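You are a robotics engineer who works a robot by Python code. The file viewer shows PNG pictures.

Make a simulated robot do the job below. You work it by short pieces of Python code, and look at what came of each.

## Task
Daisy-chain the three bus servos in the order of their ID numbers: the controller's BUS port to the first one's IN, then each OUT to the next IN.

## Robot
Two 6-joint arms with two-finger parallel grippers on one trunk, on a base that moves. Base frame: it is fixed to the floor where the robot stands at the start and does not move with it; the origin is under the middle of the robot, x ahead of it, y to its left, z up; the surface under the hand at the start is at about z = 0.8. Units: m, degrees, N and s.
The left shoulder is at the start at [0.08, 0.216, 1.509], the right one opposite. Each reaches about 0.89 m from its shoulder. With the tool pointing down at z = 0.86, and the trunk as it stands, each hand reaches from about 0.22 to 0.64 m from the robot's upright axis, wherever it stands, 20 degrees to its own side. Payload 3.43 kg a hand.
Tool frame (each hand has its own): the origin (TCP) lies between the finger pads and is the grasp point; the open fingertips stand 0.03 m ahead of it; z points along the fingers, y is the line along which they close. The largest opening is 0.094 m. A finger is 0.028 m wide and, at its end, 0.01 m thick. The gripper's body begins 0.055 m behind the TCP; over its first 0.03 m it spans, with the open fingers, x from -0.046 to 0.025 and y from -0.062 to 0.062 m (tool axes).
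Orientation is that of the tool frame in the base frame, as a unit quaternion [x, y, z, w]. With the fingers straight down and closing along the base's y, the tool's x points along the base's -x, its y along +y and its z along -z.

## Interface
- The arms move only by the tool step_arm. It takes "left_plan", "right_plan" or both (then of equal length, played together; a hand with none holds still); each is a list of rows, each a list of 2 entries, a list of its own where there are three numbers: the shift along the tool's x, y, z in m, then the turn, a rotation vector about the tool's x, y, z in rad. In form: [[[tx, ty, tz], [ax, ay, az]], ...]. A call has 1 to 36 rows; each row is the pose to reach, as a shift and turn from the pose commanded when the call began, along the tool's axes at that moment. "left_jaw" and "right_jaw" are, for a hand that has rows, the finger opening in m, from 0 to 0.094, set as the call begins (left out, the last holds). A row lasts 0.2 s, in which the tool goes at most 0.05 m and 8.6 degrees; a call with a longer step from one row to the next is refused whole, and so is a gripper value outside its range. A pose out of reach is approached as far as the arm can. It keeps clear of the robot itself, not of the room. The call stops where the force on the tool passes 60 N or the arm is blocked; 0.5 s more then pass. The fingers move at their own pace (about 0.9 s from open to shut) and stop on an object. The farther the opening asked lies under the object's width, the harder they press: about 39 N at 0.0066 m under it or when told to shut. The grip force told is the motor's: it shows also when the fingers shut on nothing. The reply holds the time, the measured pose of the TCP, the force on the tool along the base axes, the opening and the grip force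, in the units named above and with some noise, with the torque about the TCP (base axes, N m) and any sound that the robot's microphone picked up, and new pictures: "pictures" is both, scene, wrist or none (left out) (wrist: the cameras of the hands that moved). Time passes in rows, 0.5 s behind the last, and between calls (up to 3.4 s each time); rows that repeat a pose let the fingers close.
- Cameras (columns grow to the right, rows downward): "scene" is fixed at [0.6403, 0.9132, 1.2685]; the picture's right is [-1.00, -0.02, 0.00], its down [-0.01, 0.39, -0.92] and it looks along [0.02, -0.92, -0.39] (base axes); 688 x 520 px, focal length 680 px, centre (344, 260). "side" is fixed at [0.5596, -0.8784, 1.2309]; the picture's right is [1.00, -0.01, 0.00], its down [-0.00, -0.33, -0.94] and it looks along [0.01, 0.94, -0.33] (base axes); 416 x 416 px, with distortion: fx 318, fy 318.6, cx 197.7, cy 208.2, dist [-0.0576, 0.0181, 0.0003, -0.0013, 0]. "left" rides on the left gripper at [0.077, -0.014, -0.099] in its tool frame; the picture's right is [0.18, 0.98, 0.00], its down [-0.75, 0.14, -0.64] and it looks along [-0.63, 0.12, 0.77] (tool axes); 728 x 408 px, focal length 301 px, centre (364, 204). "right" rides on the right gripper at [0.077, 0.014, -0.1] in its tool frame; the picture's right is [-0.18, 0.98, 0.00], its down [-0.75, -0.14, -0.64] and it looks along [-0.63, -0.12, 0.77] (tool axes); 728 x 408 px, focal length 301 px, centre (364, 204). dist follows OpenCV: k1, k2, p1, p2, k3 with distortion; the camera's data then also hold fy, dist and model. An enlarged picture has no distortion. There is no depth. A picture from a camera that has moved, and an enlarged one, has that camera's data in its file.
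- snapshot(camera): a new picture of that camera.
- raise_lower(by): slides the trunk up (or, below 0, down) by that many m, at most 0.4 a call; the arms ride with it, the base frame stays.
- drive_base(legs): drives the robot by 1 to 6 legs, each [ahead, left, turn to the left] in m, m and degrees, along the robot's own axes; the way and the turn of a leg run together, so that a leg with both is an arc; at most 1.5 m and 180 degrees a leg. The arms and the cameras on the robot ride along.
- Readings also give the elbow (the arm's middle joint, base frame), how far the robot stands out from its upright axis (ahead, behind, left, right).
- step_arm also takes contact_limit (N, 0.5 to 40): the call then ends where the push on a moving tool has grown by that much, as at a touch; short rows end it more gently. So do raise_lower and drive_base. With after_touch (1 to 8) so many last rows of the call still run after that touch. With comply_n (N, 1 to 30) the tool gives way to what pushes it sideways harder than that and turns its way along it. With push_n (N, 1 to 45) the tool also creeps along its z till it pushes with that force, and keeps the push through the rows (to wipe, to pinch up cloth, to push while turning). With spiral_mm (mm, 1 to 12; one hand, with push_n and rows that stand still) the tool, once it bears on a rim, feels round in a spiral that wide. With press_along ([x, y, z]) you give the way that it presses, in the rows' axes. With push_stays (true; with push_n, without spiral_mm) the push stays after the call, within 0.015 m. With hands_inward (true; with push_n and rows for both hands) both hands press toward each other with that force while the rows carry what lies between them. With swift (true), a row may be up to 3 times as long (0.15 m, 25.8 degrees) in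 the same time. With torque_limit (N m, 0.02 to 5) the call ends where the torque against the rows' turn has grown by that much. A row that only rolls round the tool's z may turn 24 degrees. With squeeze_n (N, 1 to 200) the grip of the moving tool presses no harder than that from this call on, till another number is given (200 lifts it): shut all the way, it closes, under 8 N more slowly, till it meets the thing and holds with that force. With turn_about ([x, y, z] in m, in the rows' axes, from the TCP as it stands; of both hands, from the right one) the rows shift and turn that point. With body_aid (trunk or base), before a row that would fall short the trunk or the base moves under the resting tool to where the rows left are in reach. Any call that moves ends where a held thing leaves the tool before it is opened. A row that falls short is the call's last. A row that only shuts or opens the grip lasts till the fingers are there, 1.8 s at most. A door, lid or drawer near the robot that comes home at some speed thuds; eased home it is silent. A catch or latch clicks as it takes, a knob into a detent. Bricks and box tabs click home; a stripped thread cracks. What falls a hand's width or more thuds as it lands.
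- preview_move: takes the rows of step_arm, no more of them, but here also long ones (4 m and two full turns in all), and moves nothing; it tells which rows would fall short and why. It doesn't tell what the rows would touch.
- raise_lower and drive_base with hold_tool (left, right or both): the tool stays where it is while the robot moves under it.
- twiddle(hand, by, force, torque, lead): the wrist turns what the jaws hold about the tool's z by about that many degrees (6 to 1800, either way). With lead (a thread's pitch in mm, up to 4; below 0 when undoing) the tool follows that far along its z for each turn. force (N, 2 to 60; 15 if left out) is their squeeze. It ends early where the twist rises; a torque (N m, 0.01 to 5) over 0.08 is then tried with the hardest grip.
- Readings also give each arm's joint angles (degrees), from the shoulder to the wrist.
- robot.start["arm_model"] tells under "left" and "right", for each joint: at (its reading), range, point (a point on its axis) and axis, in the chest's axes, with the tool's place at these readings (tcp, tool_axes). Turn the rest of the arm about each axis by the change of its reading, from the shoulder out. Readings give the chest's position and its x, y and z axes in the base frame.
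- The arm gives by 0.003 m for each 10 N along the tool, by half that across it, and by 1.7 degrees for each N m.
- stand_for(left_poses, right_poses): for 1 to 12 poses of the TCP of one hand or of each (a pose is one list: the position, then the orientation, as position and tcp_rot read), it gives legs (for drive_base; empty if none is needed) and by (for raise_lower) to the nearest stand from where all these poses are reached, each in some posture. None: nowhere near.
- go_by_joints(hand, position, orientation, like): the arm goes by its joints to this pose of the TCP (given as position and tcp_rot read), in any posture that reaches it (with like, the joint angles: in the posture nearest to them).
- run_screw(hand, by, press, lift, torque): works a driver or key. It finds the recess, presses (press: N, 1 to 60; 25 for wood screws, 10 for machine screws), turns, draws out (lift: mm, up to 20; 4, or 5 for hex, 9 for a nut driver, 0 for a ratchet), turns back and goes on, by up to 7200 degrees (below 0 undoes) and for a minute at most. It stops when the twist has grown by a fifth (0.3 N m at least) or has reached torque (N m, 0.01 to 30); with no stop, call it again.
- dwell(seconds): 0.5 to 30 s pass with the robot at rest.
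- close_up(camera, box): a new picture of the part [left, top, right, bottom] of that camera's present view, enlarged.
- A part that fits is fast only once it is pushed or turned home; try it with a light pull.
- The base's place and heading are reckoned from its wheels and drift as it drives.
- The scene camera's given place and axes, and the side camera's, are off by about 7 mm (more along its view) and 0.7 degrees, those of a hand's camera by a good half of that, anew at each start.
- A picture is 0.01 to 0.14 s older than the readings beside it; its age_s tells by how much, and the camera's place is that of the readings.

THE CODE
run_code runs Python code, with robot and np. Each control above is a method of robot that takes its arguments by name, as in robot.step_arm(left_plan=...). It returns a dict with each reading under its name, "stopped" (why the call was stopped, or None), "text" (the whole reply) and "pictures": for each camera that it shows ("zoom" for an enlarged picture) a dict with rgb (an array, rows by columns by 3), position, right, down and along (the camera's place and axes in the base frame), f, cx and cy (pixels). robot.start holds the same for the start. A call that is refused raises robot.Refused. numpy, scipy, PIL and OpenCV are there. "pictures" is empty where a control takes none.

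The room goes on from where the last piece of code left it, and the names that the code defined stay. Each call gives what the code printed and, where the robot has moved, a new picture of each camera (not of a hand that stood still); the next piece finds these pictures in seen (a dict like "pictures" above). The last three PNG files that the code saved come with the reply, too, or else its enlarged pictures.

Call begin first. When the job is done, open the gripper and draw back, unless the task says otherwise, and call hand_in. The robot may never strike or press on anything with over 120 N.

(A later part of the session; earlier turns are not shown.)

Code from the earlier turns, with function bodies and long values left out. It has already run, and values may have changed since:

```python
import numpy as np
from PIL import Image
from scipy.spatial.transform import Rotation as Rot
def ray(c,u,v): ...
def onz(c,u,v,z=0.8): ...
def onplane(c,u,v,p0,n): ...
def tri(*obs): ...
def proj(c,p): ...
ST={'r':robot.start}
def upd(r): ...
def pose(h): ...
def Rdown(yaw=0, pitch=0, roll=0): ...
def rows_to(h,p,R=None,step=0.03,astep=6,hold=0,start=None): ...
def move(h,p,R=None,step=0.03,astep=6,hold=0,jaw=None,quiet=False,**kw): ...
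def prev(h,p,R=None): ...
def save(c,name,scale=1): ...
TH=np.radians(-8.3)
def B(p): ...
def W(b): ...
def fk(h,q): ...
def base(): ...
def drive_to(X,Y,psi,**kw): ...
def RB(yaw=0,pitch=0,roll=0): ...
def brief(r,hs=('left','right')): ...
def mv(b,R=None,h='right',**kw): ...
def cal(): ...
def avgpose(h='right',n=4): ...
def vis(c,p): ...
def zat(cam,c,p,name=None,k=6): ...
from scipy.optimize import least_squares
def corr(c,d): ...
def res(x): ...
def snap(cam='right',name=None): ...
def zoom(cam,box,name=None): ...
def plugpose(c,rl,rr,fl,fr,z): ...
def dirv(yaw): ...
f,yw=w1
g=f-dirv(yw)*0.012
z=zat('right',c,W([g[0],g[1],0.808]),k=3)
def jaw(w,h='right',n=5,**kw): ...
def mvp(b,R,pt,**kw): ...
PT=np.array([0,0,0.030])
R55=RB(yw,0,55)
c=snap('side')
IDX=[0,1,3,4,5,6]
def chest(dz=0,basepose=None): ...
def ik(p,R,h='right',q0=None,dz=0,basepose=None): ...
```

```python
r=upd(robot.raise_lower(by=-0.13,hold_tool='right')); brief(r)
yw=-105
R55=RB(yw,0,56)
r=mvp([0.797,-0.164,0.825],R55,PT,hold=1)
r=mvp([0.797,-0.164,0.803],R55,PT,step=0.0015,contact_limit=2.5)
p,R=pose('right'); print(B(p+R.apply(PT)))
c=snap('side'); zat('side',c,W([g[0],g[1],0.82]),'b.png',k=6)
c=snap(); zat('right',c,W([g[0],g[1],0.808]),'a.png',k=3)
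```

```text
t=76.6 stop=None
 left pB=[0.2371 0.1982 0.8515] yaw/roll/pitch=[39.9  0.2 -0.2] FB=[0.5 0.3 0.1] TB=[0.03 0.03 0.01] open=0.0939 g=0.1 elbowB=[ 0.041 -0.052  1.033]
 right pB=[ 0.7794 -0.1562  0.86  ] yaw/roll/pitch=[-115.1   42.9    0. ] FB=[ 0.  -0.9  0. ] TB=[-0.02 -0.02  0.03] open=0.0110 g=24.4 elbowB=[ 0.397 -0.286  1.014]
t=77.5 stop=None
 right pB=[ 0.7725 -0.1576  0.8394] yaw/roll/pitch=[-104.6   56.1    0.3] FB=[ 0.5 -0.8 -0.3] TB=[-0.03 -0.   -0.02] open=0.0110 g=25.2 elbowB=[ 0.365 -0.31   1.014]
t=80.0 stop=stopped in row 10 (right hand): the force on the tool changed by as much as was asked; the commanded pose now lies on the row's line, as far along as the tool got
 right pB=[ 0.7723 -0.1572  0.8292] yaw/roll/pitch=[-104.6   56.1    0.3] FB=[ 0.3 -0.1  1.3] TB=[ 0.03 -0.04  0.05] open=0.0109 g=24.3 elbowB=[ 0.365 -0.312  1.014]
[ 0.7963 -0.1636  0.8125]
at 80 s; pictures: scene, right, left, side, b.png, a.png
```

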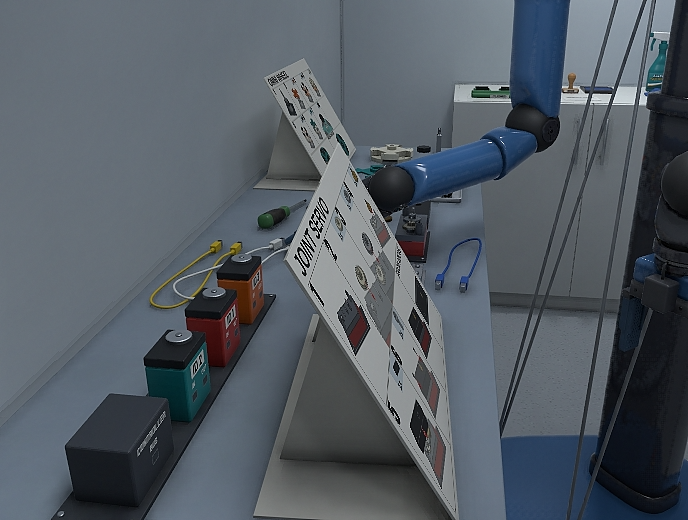

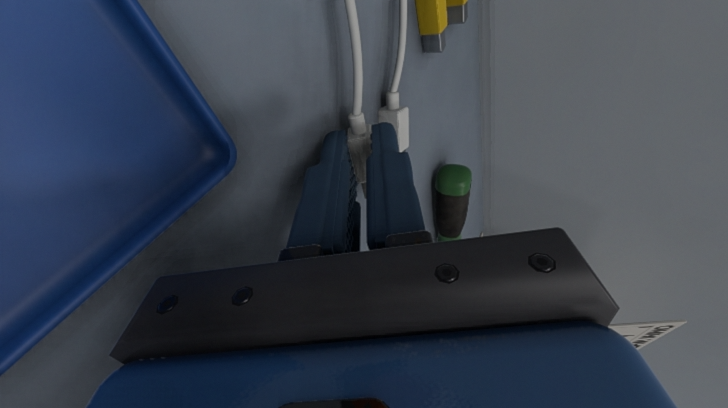

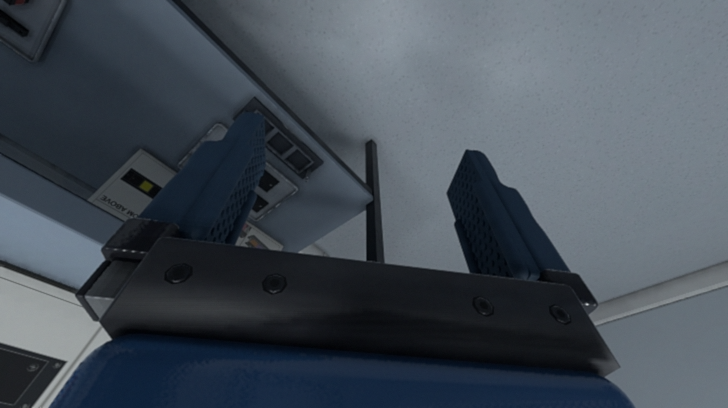

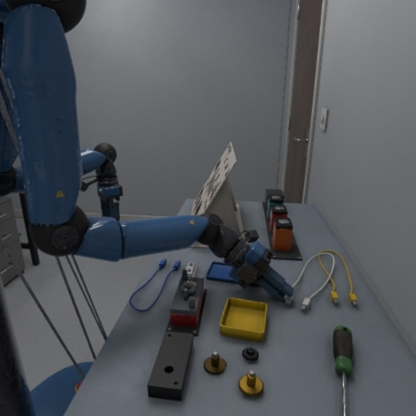

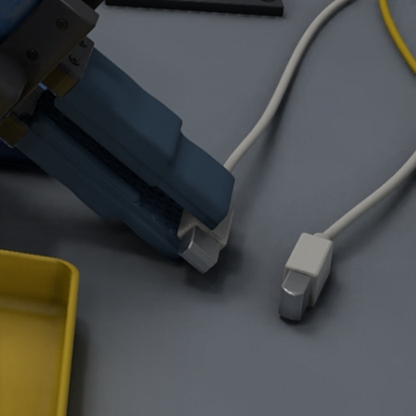

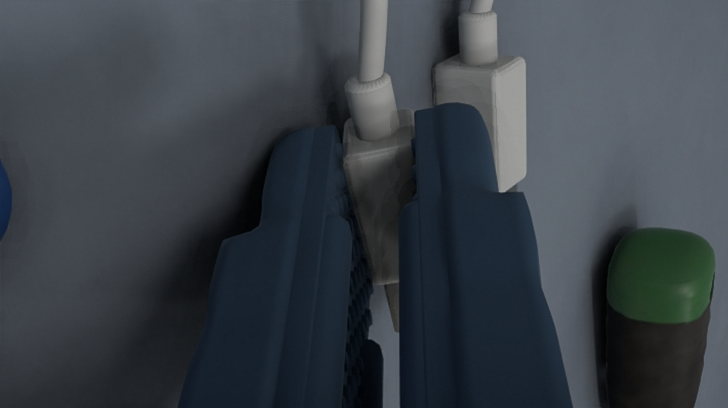

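```python
p,R=pose('right'); pb=B(p)
r=mv(pb+[0,0,0.002],R,jaw=0.0150,hold=4)
c=snap('side'); z1=zat('side',c,W([g[0],g[1],0.82]),k=6)
lean=dirv(yw-90)
r=mv(pb+[0,0,0.002]+lean*0.016,R,step=0.002,hold=1)
c=snap('side'); z2=zat('side',c,W([g[0],g[1],0.82]),k=6)
r=mv(pb+[0,0,0.04]+lean*0.025,R,hold=1)
upd(robot.dwell(seconds=1.5))
c=snap('side'); z3=zat('side',c,W([g[0],g[1],0.82]),k=6)
Image.fromarray(np.hstack([z1['rgb'],z2['rgb'],z3['rgb']])).save('a.png')
```

```text
t=81.0 stop=None
 right pB=[ 0.7733 -0.1583  0.8314] yaw/roll/pitch=[-104.6   56.1    0.3] FB=[-0.4 -0.4  0.3] TB=[-0.02  0.04 -0.01] open=0.0148 g=0.0 elbowB=[ 0.365 -0.312  1.014]
t=83.1 stop=None
 right pB=[ 0.7564 -0.1517  0.832 ] yaw/roll/pitch=[-104.6   56.1    0.3] FB=[-0.4 -0.6  0.7] TB=[ 0.02 -0.02  0.01] open=0.0148 g=0.1 elbowB=[ 0.359 -0.318  1.017]
t=84.1 stop=None
 right pB=[ 0.7485 -0.1513  0.8693] yaw/roll/pitch=[-104.5   56.2    0.4] FB=[-0.2  0.8 -0.5] TB=[0.01 0.   0.03] open=0.0148 g=0.0 elbowB=[ 0.352 -0.326  1.015]
at 86 s; pictures: scene, right, side, a.png
```

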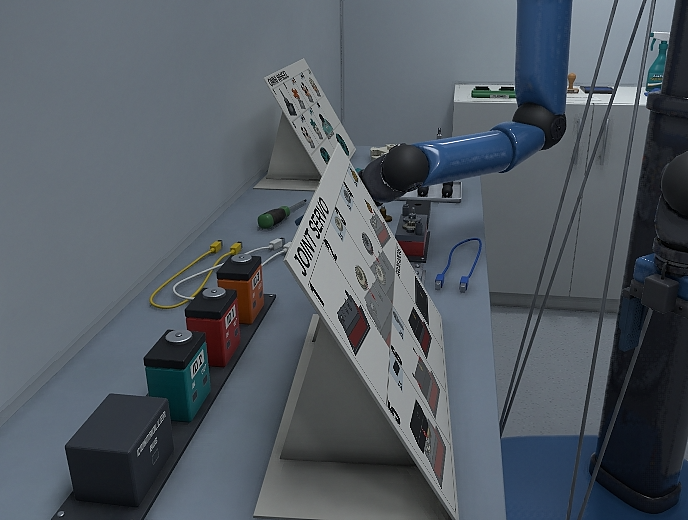

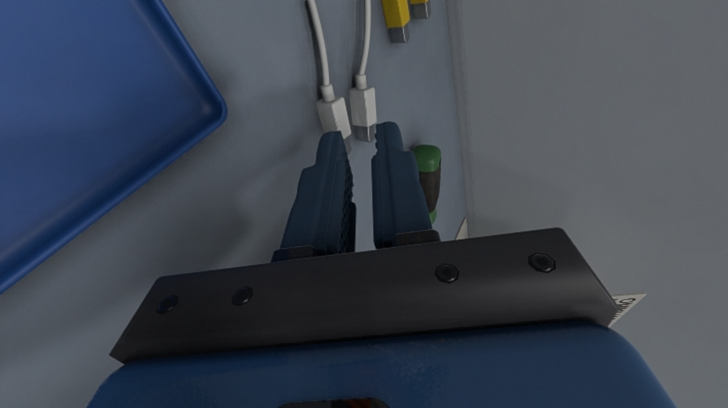

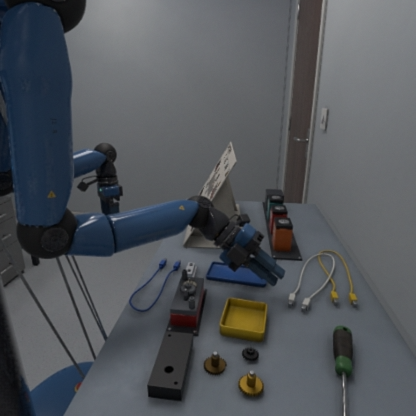

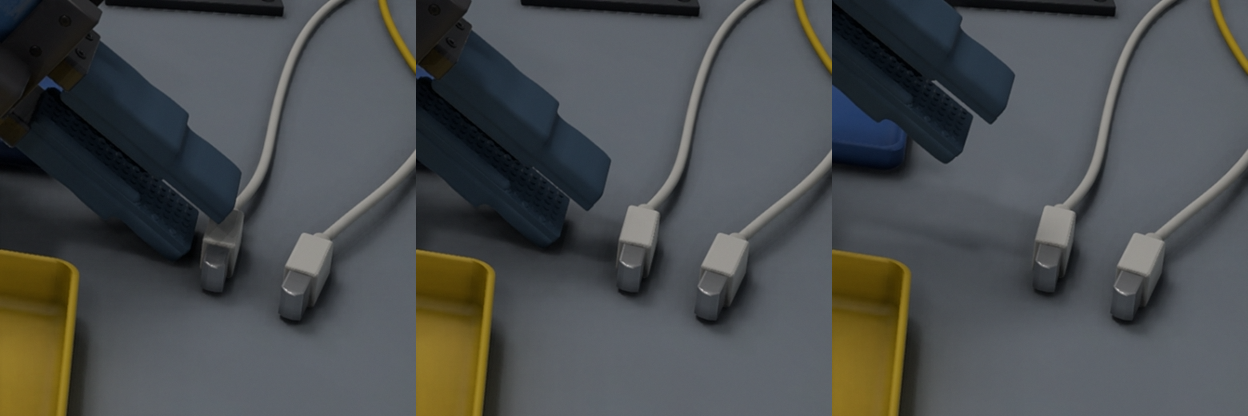

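```python
r=mv([0.77,-0.16,0.90],RB(-100,0,0))
r=upd(robot.raise_lower(by=0.13,hold_tool='right')); brief(r)
HY=160.
Hp=np.array([0.62,-0.12,0.98])
def RL(roll=0): return RB(HY-180,90)*Rot.from_euler('z',roll,degrees=True)
for roll in (0,90,-90):
    q,e,pts=ik(W(Hp+dirv(HY)*0.032),RL(roll),'left',q0=[-50,10,0,70,0,20,roll]); print('L',roll,q.round(0),round(e,4),[B(p).round(3) for p in pts[[1,3,5]]])
for ty in (HY-180,HY):
    q,e,pts=ik(W(Hp-dirv(HY)*0.017+[0,0,0.026]),RB(ty),q0=[10,10,0,90,0,-100,33-ty]); print('R',ty,q.round(0),round(e,4),[B(p).round(3) for p in pts[[1,3,5]]])
prev('left',W(Hp+dirv(HY)*0.10),RL(0))
```

```text
t=88.0 stop=None
 right pB=[ 0.7711 -0.1615  0.9   ] yaw/roll/pitch=[-99.9  -0.2   0. ] FB=[-0.1 -0.3  0. ] TB=[-0.04  0.06 -0.01] open=0.0148 g=0.0 elbowB=[ 0.48  -0.261  1.028]
t=90.4 stop=None
 left pB=[0.238  0.1988 0.9802] yaw/roll/pitch=[39.9  0.2 -0.2] FB=[-0.1 -0.2 -0.9] TB=[-0.02  0.04  0.  ] open=0.0939 g=0.1 elbowB=[ 0.041 -0.051  1.158]
 right pB=[ 0.7705 -0.1594  0.8987] yaw/roll/pitch=[-99.9  -0.1  -0.1] FB=[ 0.2 -0.9  0.7] TB=[-0.02 -0.   -0.02] open=0.0148 g=0.0 elbowB=[ 0.473 -0.264  1.156]
L 0 [-54.  -3.   0.  69. -13.  24.  12.] 0.0 [array([0.111, 0.036, 1.506]), array([0.131, 0.031, 1.142]), array([ 0.397, -0.039,  0.98 ])]
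L 90 [-54.  -3.   0.  69. -13.  24. -78.] 0.0 [array([0.111, 0.036, 1.506]), array([0.131, 0.031, 1.142]), array([ 0.397, -0.039,  0.98 ])]
L -90 [ -54.   -3.    0.   69.  -13.   24. -258.] 0.0 [array([0.111, 0.036, 1.506]), array([0.131, 0.031, 1.142]), array([ 0.397, -0.039,  0.98 ])]
R -20.0 [   5.   -7.    0.  116.    0. -109.   54.] 0.0 [array([ 0.385, -0.296,  1.506]), array([ 0.378, -0.301,  1.142]), array([ 0.636, -0.126,  1.211])]
R 160.0 [   5.   -7.    0.  116.    0. -109. -126.] 0.0 [array([ 0.385, -0.296,  1.506]), array([ 0.378, -0.301,  1.142]), array([ 0.636, -0.126,  1.211])]
left hand would fall short: row 12, 13, 14 (row 12: the arm can't take that pose from this posture; short by 0.026 m and 7.0 degrees; another posture of the arm reaches the last pose; with body_aid the robot looks for a place from which the rows are in reach)
at 90 s; pictures: scene, right, left, side
```

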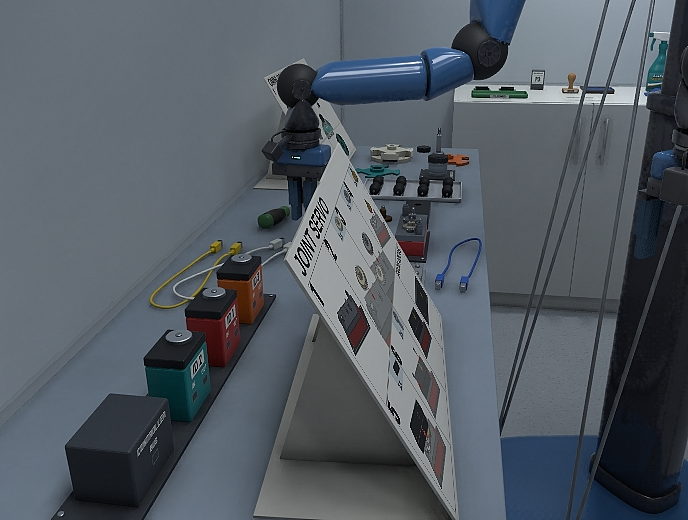

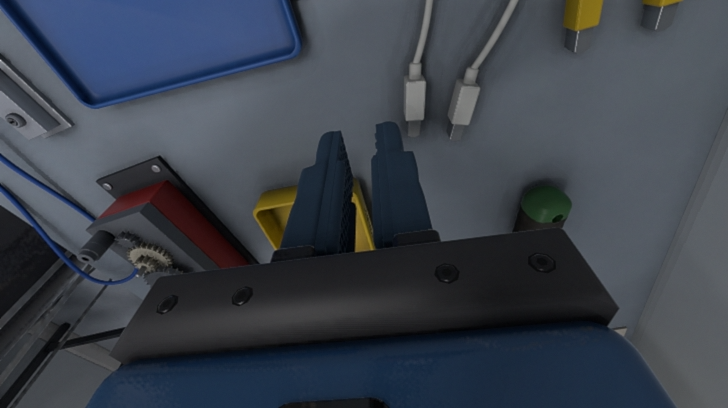

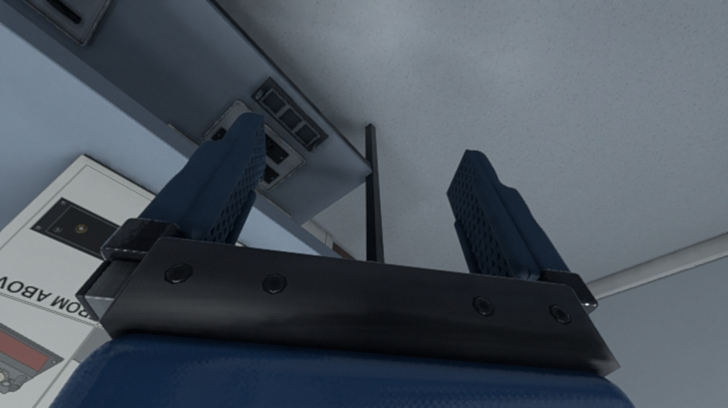

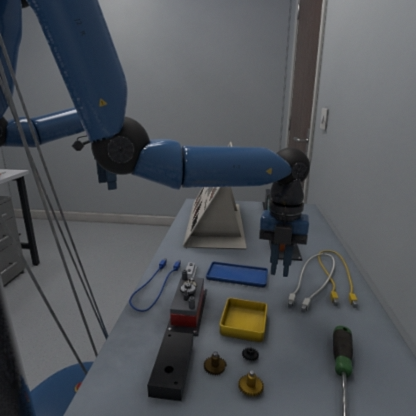

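```python
HY=165.
shL=np.array([0.111,0.036,0]); 
def onaz(d,z): return shL+dirv(HY-180)*d+[0,0,z]
Hp=onaz(0.535,0.98); print(Hp)
r=mv(onaz(0.22,0.96),RB(HY-180,0),h='left',astep=8)
print(r['left_joint angles'])
prev('left',W(onaz(0.44,0.98)),RL(0))
```

```text
[ 0.6278 -0.1025  0.98  ]
t=92.5 stop=None
 left pB=[ 0.3209 -0.021   0.9614] yaw/roll/pitch=[-15.1  -0.   -0.1] FB=[ 0.1 -0.5 -0.7] TB=[ 0.01  0.03 -0.01] open=0.0939 g=0.2 elbowB=[0.014 0.063 1.157]
[-54.9, -21.9, 0.0, 120.5, 0.1, -98.7, 0.2]
every row is in reach
at 92 s; pictures: scene, left, side
```

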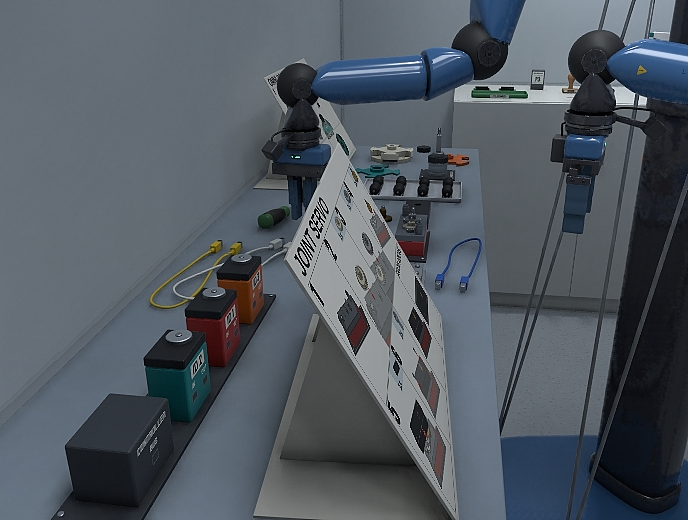

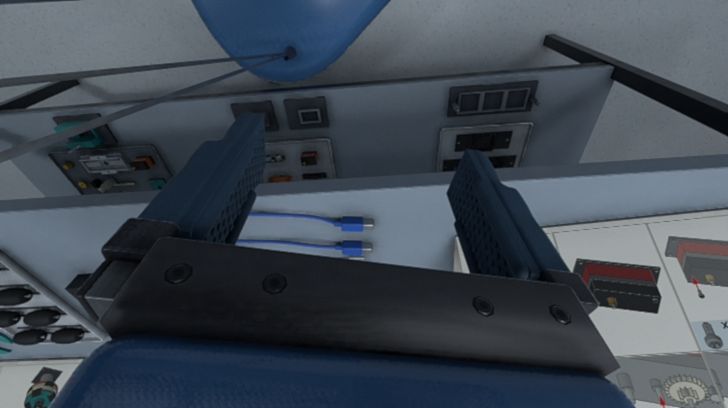

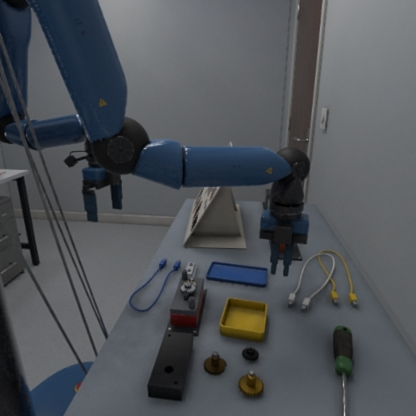

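```python
r=mv(onaz(0.43,0.98),RL(0),h='left',jaw=0.025)
print(r['left_joint angles'])
r=mv([0.80,-0.15,0.90],RB(-10),astep=8,jaw=0.03)
r=mv([0.80,-0.155,0.865],RB(72),astep=8,hold=2)
c=snap('right'); z=zat('right',c,W([0.80,-0.165,0.81]),'a.png',k=4)
cl=snap('left'); zat('left',cl,pose('right')[0],'b.png',k=4) if vis(cl,pose('right')[0]) else None
s=snap('side'); zat('side',s,pose('right')[0],'c.png',k=5)
```

```text
t=96.2 stop=None
 left pB=[ 0.5289 -0.0773  0.9808] yaw/roll/pitch=[-15.    0.   90.2] FB=[ 0.9 -0.4  0.4] TB=[-0.04  0.   -0.02] open=0.0251 g=0.0 elbowB=[0.065 0.048 1.143]
[-54.7, -13.2, 0.0, 79.1, 0.1, 24.4, -0.1]
t=99.0 stop=None
 right pB=[ 0.8006 -0.1496  0.9009] yaw/roll/pitch=[-10.1   0.3  -0.2] FB=[-0.3  0.1 -0.7] TB=[-0.01  0.02  0.01] open=0.0297 g=0.2 elbowB=[ 0.505 -0.253  1.165]
t=101.6 stop=None
 right pB=[ 0.7992 -0.1565  0.8644] yaw/roll/pitch=[72.2  0.2 -0.3] FB=[-0.5  0.1 -0.4] TB=[-0.01  0.01 -0.03] open=0.0297 g=0.0 elbowB=[ 0.51  -0.256  1.165]
at 102 s; pictures: scene, right, left, side, a.png, c.png
```

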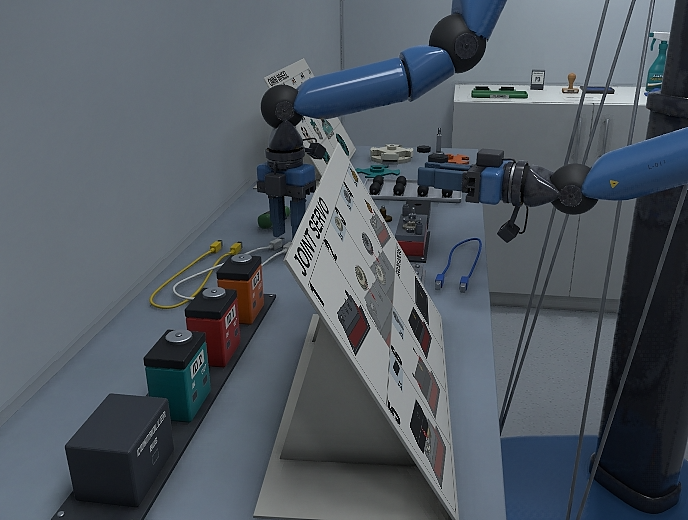

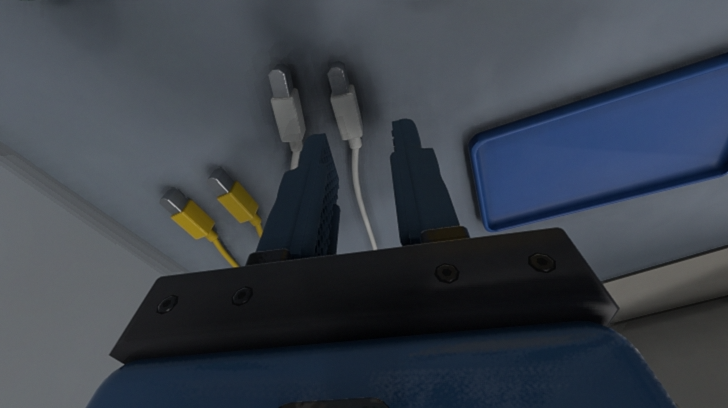

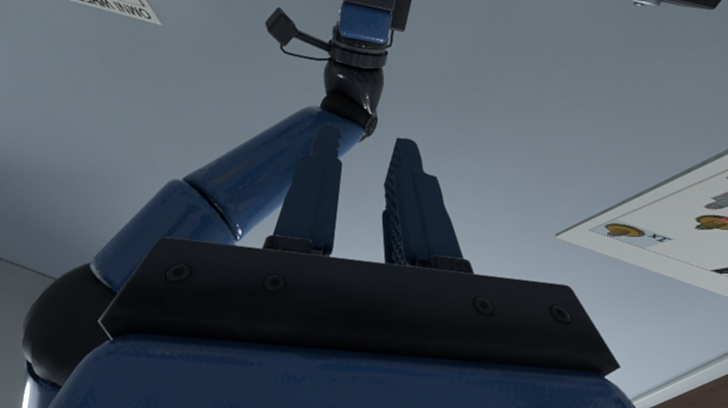

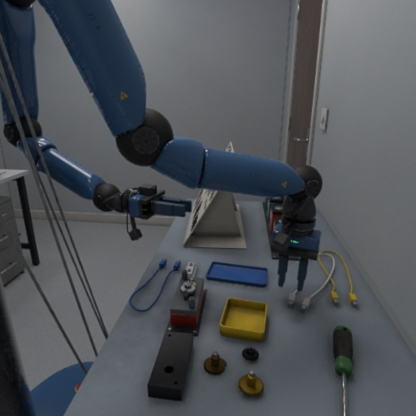

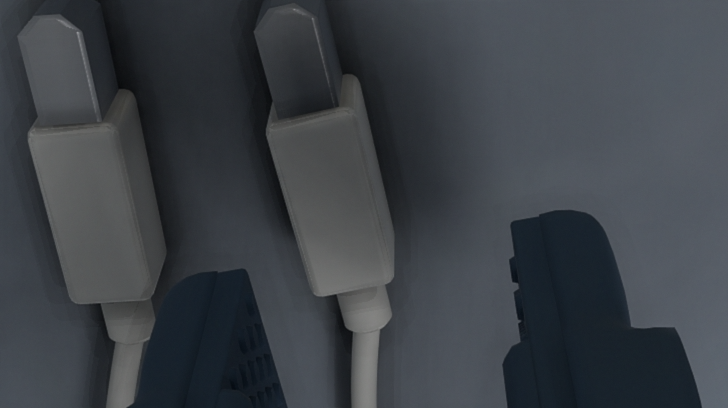

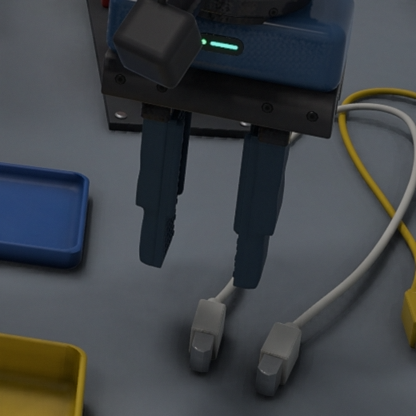

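```python
f,yw=plugpose(z,(313,296),(386,285),(266,125),(353,108),0.8142)
def goto(b,R,h='right',tol=0.0006,it=2,**kw):
    r=mv(b,R,h=h,hold=1,quiet=True,**kw)
    for i in range(it):
        if r['stopped']: break
        e=np.array(b)-B(pose(h)[0]); ea=np.degrees((pose(h)[1].inv()*R).magnitude())
        if np.linalg.norm(e)<tol and ea<0.4: break
        r=mv(b,R,h=h,hold=1,quiet=True)
    brief(r,(h,)); return r
g=f-dirv(yw)*0.017
R=RB(yw+180)
r=goto([g[0],g[1],0.852],R,jaw=0.021)
r=mv([g[0],g[1],0.8325],R,step=0.003,contact_limit=4)
c=snap(); zat('right',c,W([g[0],g[1],0.808]),'a.png',k=3)
```

```text
front [ 0.7993 -0.1799  0.8142] len 0.0244 w 0.0103 0.0112 yaw -108.5
t=103.7 stop=None
 right pB=[ 0.8042 -0.1634  0.8514] yaw/roll/pitch=[71.6  0.1  0.3] FB=[ 0.3 -0.2 -0.4] TB=[ 0.    0.   -0.02] open=0.0206 g=0.1 elbowB=[ 0.519 -0.255  1.169]
t=105.5 stop=None
 right pB=[ 0.8043 -0.1644  0.8324] yaw/roll/pitch=[71.7 -0.3 -0. ] FB=[ 0.5 -0.4 -0.4] TB=[ 0.01  0.01 -0.03] open=0.0206 g=0.1 elbowB=[ 0.527 -0.251  1.173]
at 105 s; pictures: scene, right, side, a.png
```

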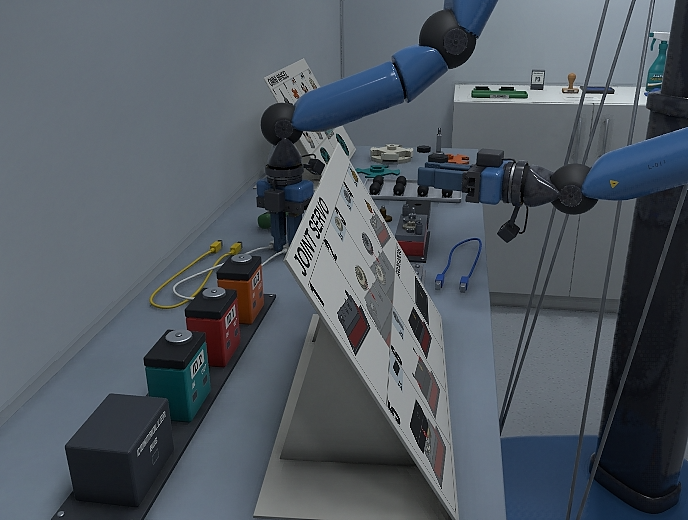

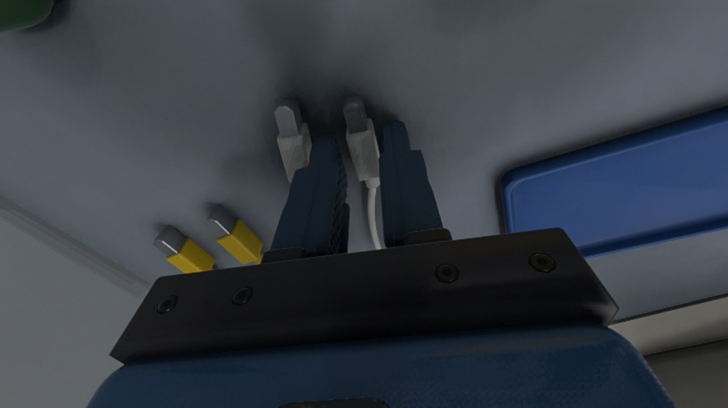

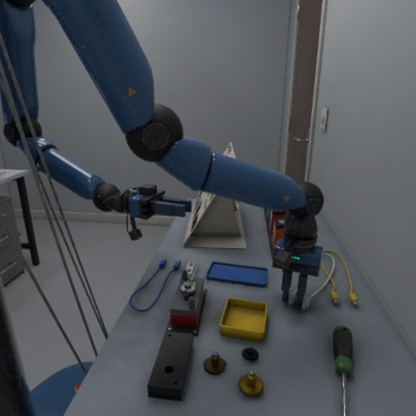

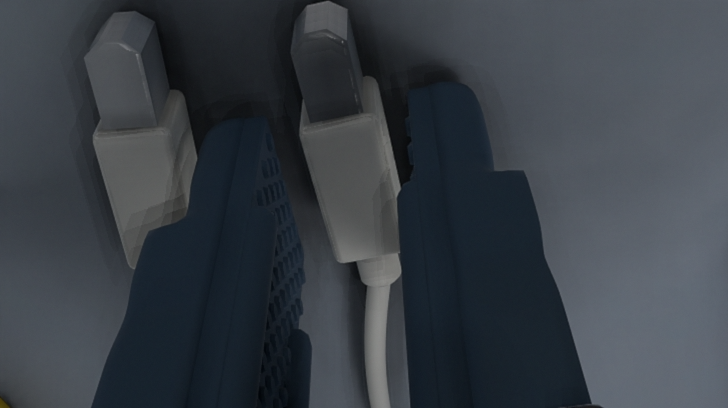

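```python
r=jaw(0.0,squeeze_n=30)
r=mv([g[0],g[1],0.90],R)
r=mv([0.74,-0.14,0.98],RB(30),step=0.02,astep=5)
TR=Hp-dirv(HY)*0.017+[0,0,0.0253]
r=goto(TR,RB(HY-180),step=0.02,astep=5)
c=snap(); zat('right',c,W(Hp),'a.png',k=3)
cl=snap('left'); zat('left',cl,W(Hp),'b.png',k=4)
s=snap('side'); zat('side',s,W(Hp),'c.png',k=6)
```

```text
t=107.2 stop=None
 right pB=[ 0.8038 -0.1644  0.8324] yaw/roll/pitch=[71.7 -0.3 -0. ] FB=[ 0.4 -0.4 -0.3] TB=[-0.02  0.01  0.04] open=0.0108 g=27.0 elbowB=[ 0.527 -0.251  1.173]
t=108.3 stop=None
 right pB=[ 0.8056 -0.1637  0.8997] yaw/roll/pitch=[71.1  0.3 -0.2] FB=[-0.3 -0.2 -1.1] TB=[0.01 0.02 0.01] open=0.0108 g=26.1 elbowB=[ 0.508 -0.259  1.164]
t=110.4 stop=None
 right pB=[ 0.7416 -0.1398  0.98  ] yaw/roll/pitch=[30.  -0.1  0.3] FB=[-0.8  0.4  0.5] TB=[ 0.03  0.   -0.02] open=0.0109 g=25.7 elbowB=[ 0.449 -0.267  1.147]
t=113.8 stop=None
 right pB=[ 0.6451 -0.1075  1.0065] yaw/roll/pitch=[-14.8   0.1   0.1] FB=[-0.2  0.5  0.5] TB=[ 0.   -0.01  0.03] open=0.0108 g=26.6 elbowB=[ 0.39  -0.293  1.141]
at 114 s; pictures: scene, right, left, side, a.png, b.png, c.png
```

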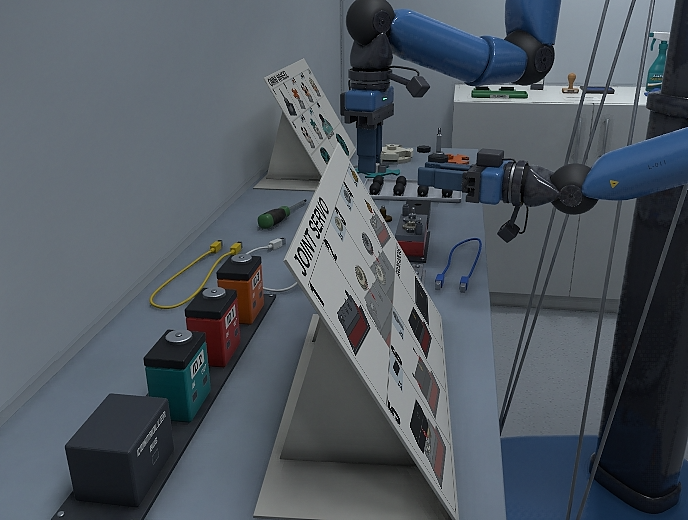

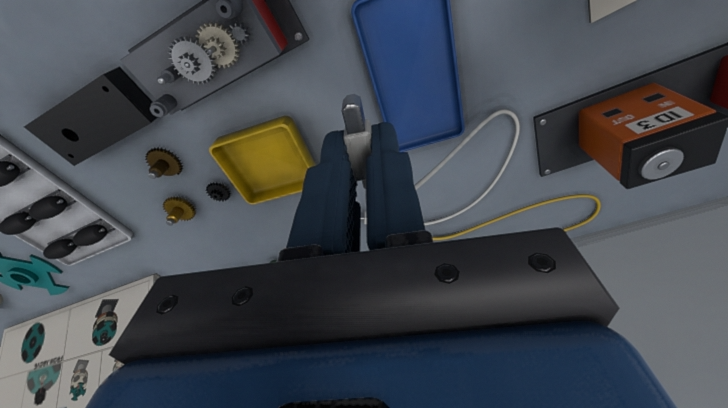

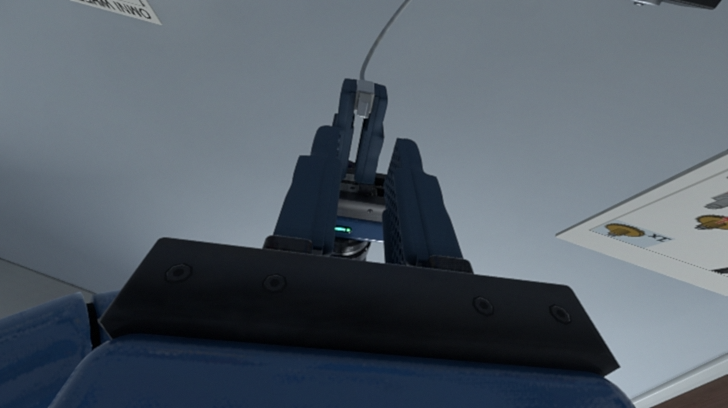

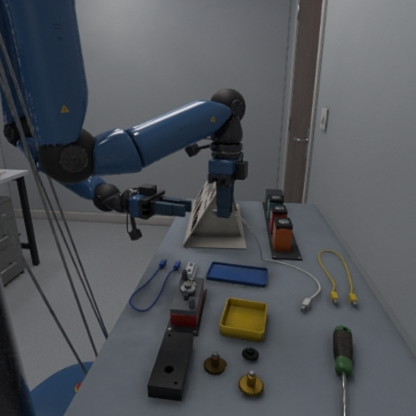

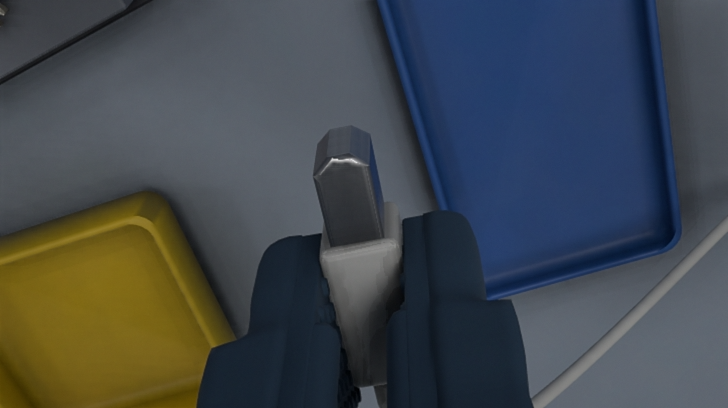

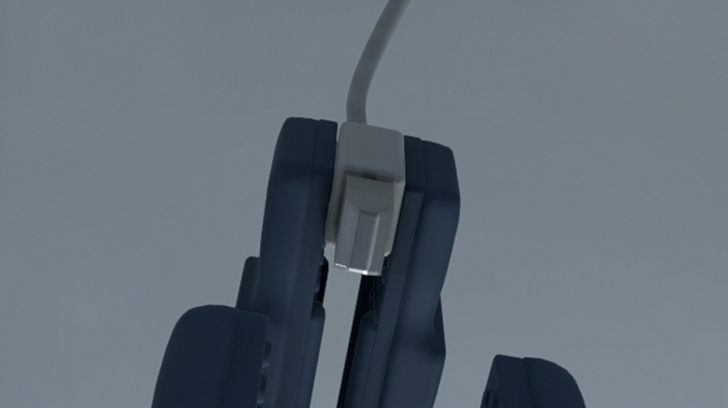

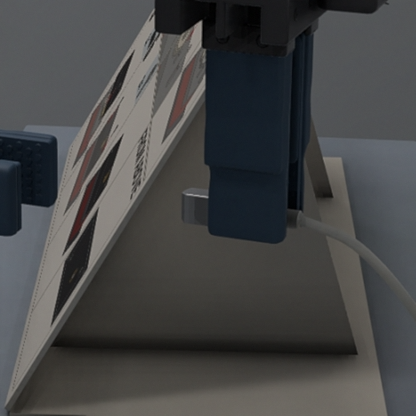

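```python
def Hnow(dx=0.017,dz=0.0253,sgn=1):
    p,R=pose('right'); return B(p+R.apply([sgn*dx,0,dz]))
Hn=Hnow(); print(Hn)
r=goto(Hn+dirv(HY)*0.05,RL(0),h='left',jaw=0.02)
r=mv(Hn+dirv(HY)*0.0325,RL(0),h='left',step=0.003,contact_limit=3)
c=snap(); zat('right',c,W(Hp),'a.png',k=3)
cl=snap('left'); zat('left',cl,W(Hp),'b.png',k=3)
s=snap('side'); zat('side',s,W(Hp),'c.png',k=6)
```

```text
[ 0.6287 -0.1031  0.9812]
t=116.3 stop=None
 left pB=[ 0.5792 -0.0916  0.9804] yaw/roll/pitch=[-15.    0.   90.1] FB=[-0.3 -0.   0.5] TB=[0.02 0.02 0.03] open=0.0206 g=0.1 elbowB=[0.118 0.035 1.143]
t=118.0 stop=None
 left pB=[ 0.5977 -0.0945  0.9806] yaw/roll/pitch=[-15.3   0.   89.8] FB=[-0.7 -0.7 -0.3] TB=[-0.02 -0.02 -0.02] open=0.0206 g=0.1 elbowB=[0.134 0.031 1.146]
at 118 s; pictures: scene, left, side, a.png, b.png, c.png
```

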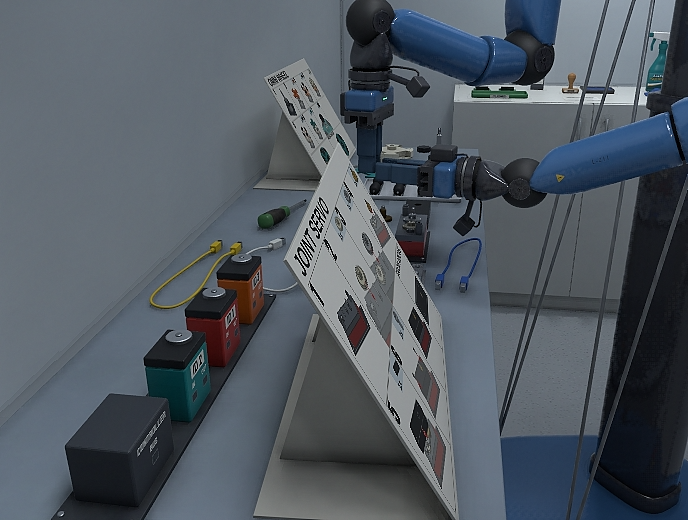

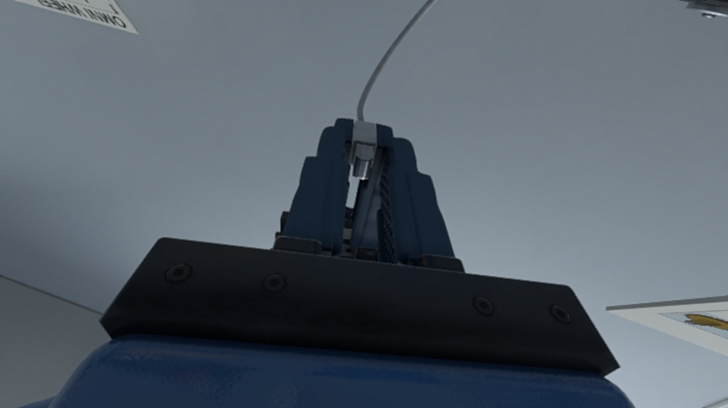

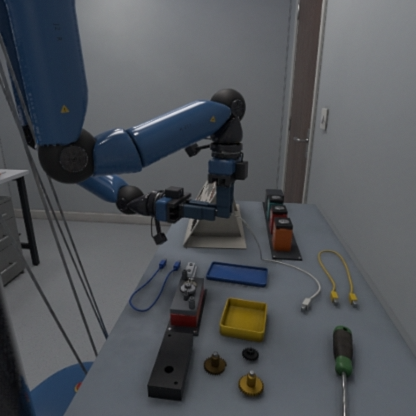

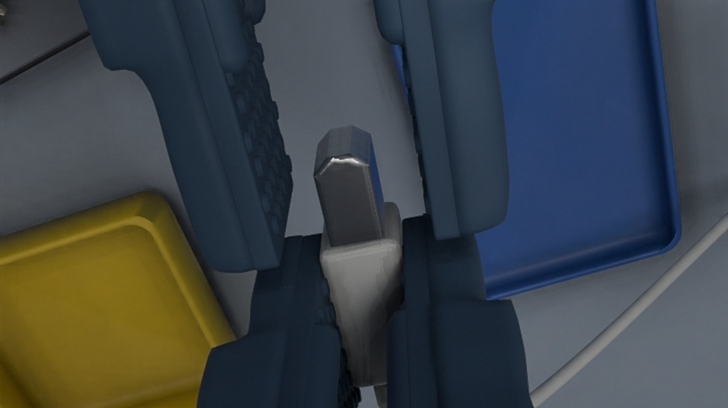

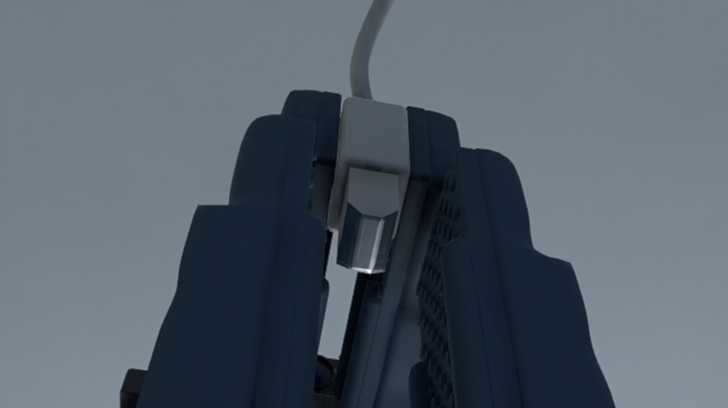

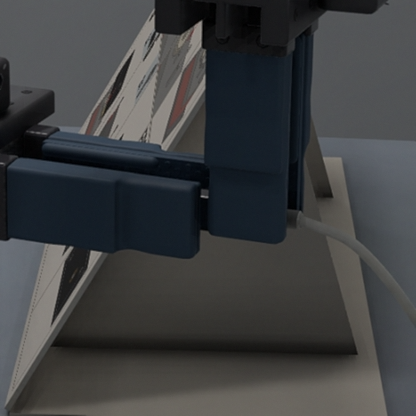

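```python
r=jaw(0.0,'left',squeeze_n=30); brief(r,('right',))
r=jaw(0.03,'right',n=3)
pr,Rr=pose('right')
r=mv(B(pr)+[0,0,0.035],Rr)
pl,Rl=pose('left')
r=move('left',pl,Rl*Rot.from_euler('z',-90,degrees=True),astep=8,hold=1)
c=snap(); zat('right',c,W(Hp),'a.png',k=3)
cl=snap('left'); zat('left',cl,W(Hp),'b.png',k=3)
s=snap('side'); zat('side',s,W(Hp),'c.png',k=6)
```

```text
t=120.0 stop=None
 left pB=[ 0.5975 -0.095   0.981 ] yaw/roll/pitch=[-15.3   0.   89.8] FB=[-0.5 -1.6  0.1] TB=[-0.04  0.   -0.02] open=0.0069 g=28.9 elbowB=[0.134 0.029 1.143]
t=120.0 stop=None
 right pB=[ 0.6448 -0.1076  1.0061] yaw/roll/pitch=[-14.9  -0.1   0.2] FB=[1.8 1.6 0.5] TB=[ 0.07  0.01 -0.1 ] open=0.0108 g=26.6 elbowB=[ 0.39  -0.293  1.141]
t=121.2 stop=None
 right pB=[ 0.6449 -0.1076  1.0068] yaw/roll/pitch=[-14.9  -0.1   0.2] FB=[ 0.  -0.3  0.4] TB=[-0.    0.01  0.01] open=0.0300 g=0.0 elbowB=[ 0.39  -0.293  1.141]
t=122.0 stop=None
 right pB=[ 0.6434 -0.1074  1.0411] yaw/roll/pitch=[-14.9  -0.1   0.2] FB=[ 0.8 -1.3 -0.7] TB=[ 0.   -0.01  0.  ] open=0.0300 g=0.0 elbowB=[ 0.4   -0.287  1.141]
t=124.9 stop=None
 left pB=[ 0.598  -0.0947  0.982 ] yaw/roll/pitch=[113.2 -89.7 -38.2] FB=[ 0.5  0.6 -0.4] TB=[0.01 0.   0.  ] open=0.0069 g=28.3 elbowB=[0.135 0.03  1.143]
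at 125 s; pictures: scene, right, left, side, a.png, b.png, c.png
```

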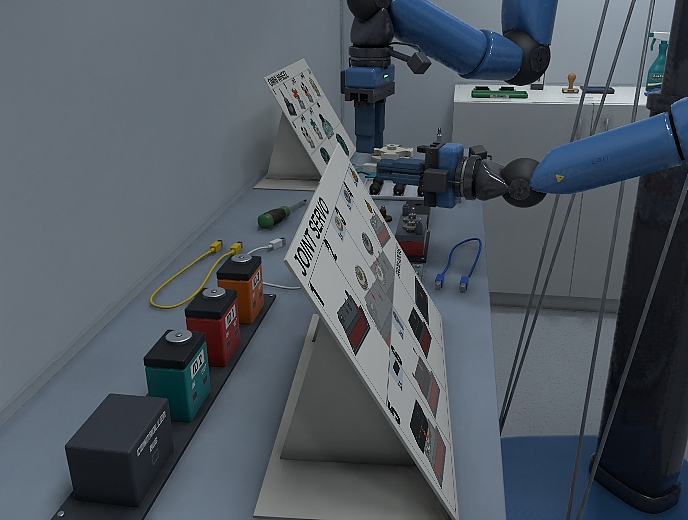

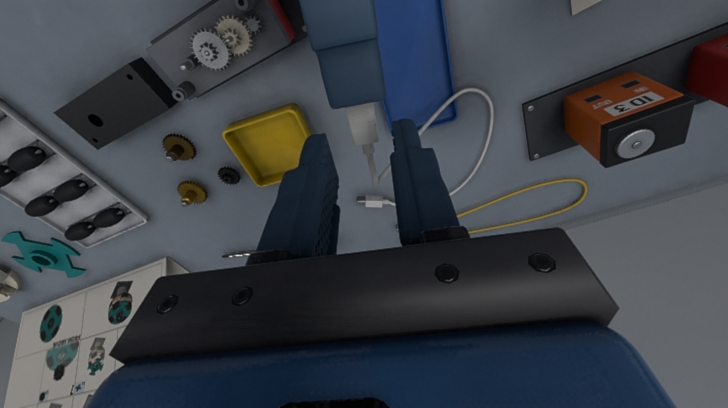

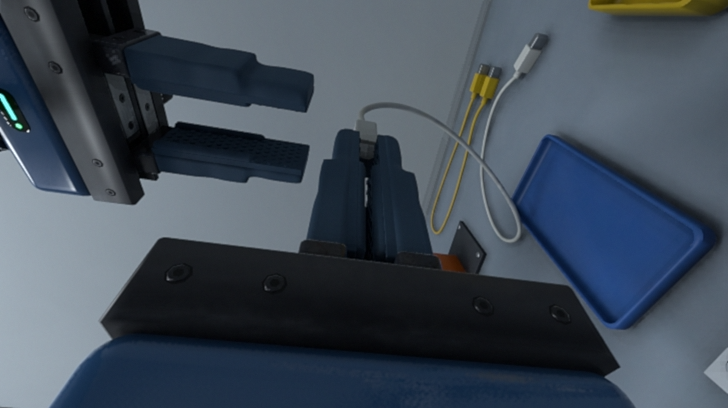

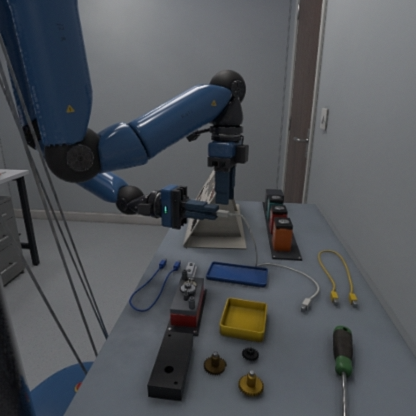

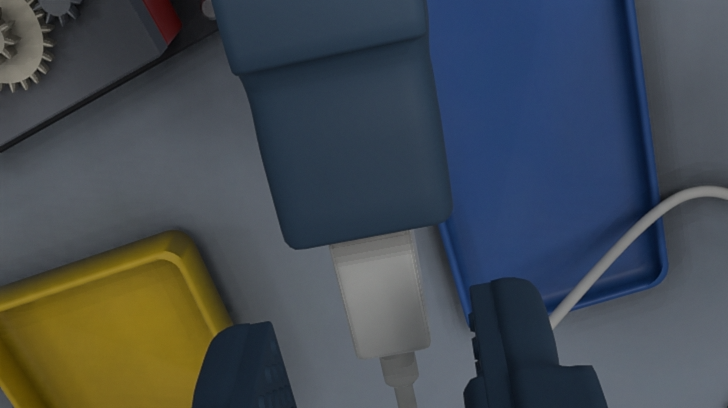

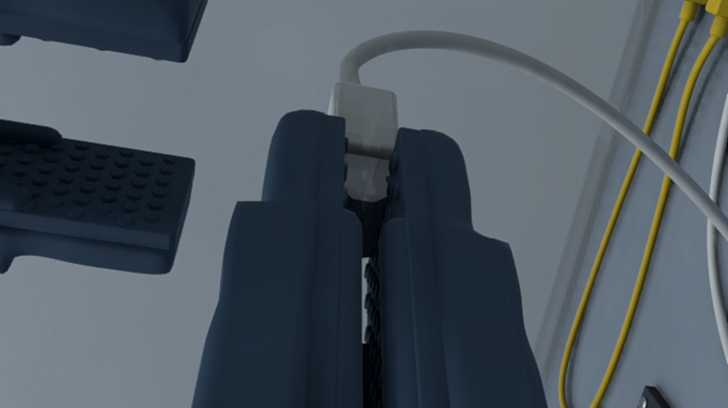

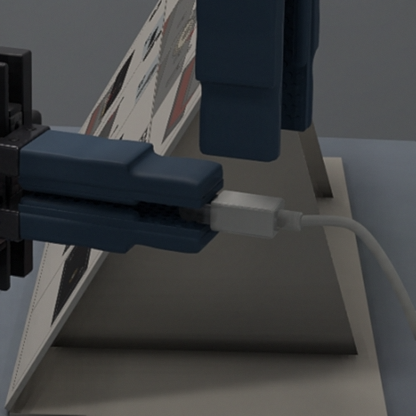

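```python
c=snap(); z=zat('right',c,W(Hp),k=3)
pl=B(pose('left')[0]); print('left axis pt',pl+dirv(HY-180)*0.0325)
f0,y0=plugpose(z,(357,358),(430,347),(332,250),(413,238),pl[2]+0.0055)
pr=B(pose('right')[0])
r=mv(pr,RB(75),astep=8)
r=mv(pr,RB(HY),astep=8,hold=1)
c=snap(); z=zat('right',c,W(Hp),'a.png',k=4)
```

```text
left axis pt [ 0.6294 -0.1031  0.982 ]
front [ 0.6322 -0.1028  0.9875] len 0.0216 w 0.0140 0.0143 yaw 164.2
t=127.6 stop=None
 right pB=[ 0.6436 -0.1073  1.0412] yaw/roll/pitch=[74.8 -0.1 -0.1] FB=[ 0.8 -0.3  0.1] TB=[-0.    0.01 -0.01] open=0.0300 g=0.0 elbowB=[ 0.4   -0.287  1.141]
t=130.3 stop=None
 right pB=[ 0.6457 -0.1072  1.0408] yaw/roll/pitch=[165.2   0.1  -0. ] FB=[-0.1 -1.  -0.3] TB=[ 0.    0.04 -0.02] open=0.0300 g=0.0 elbowB=[ 0.4   -0.282  1.142]
at 130 s; pictures: scene, right, side, a.png
```

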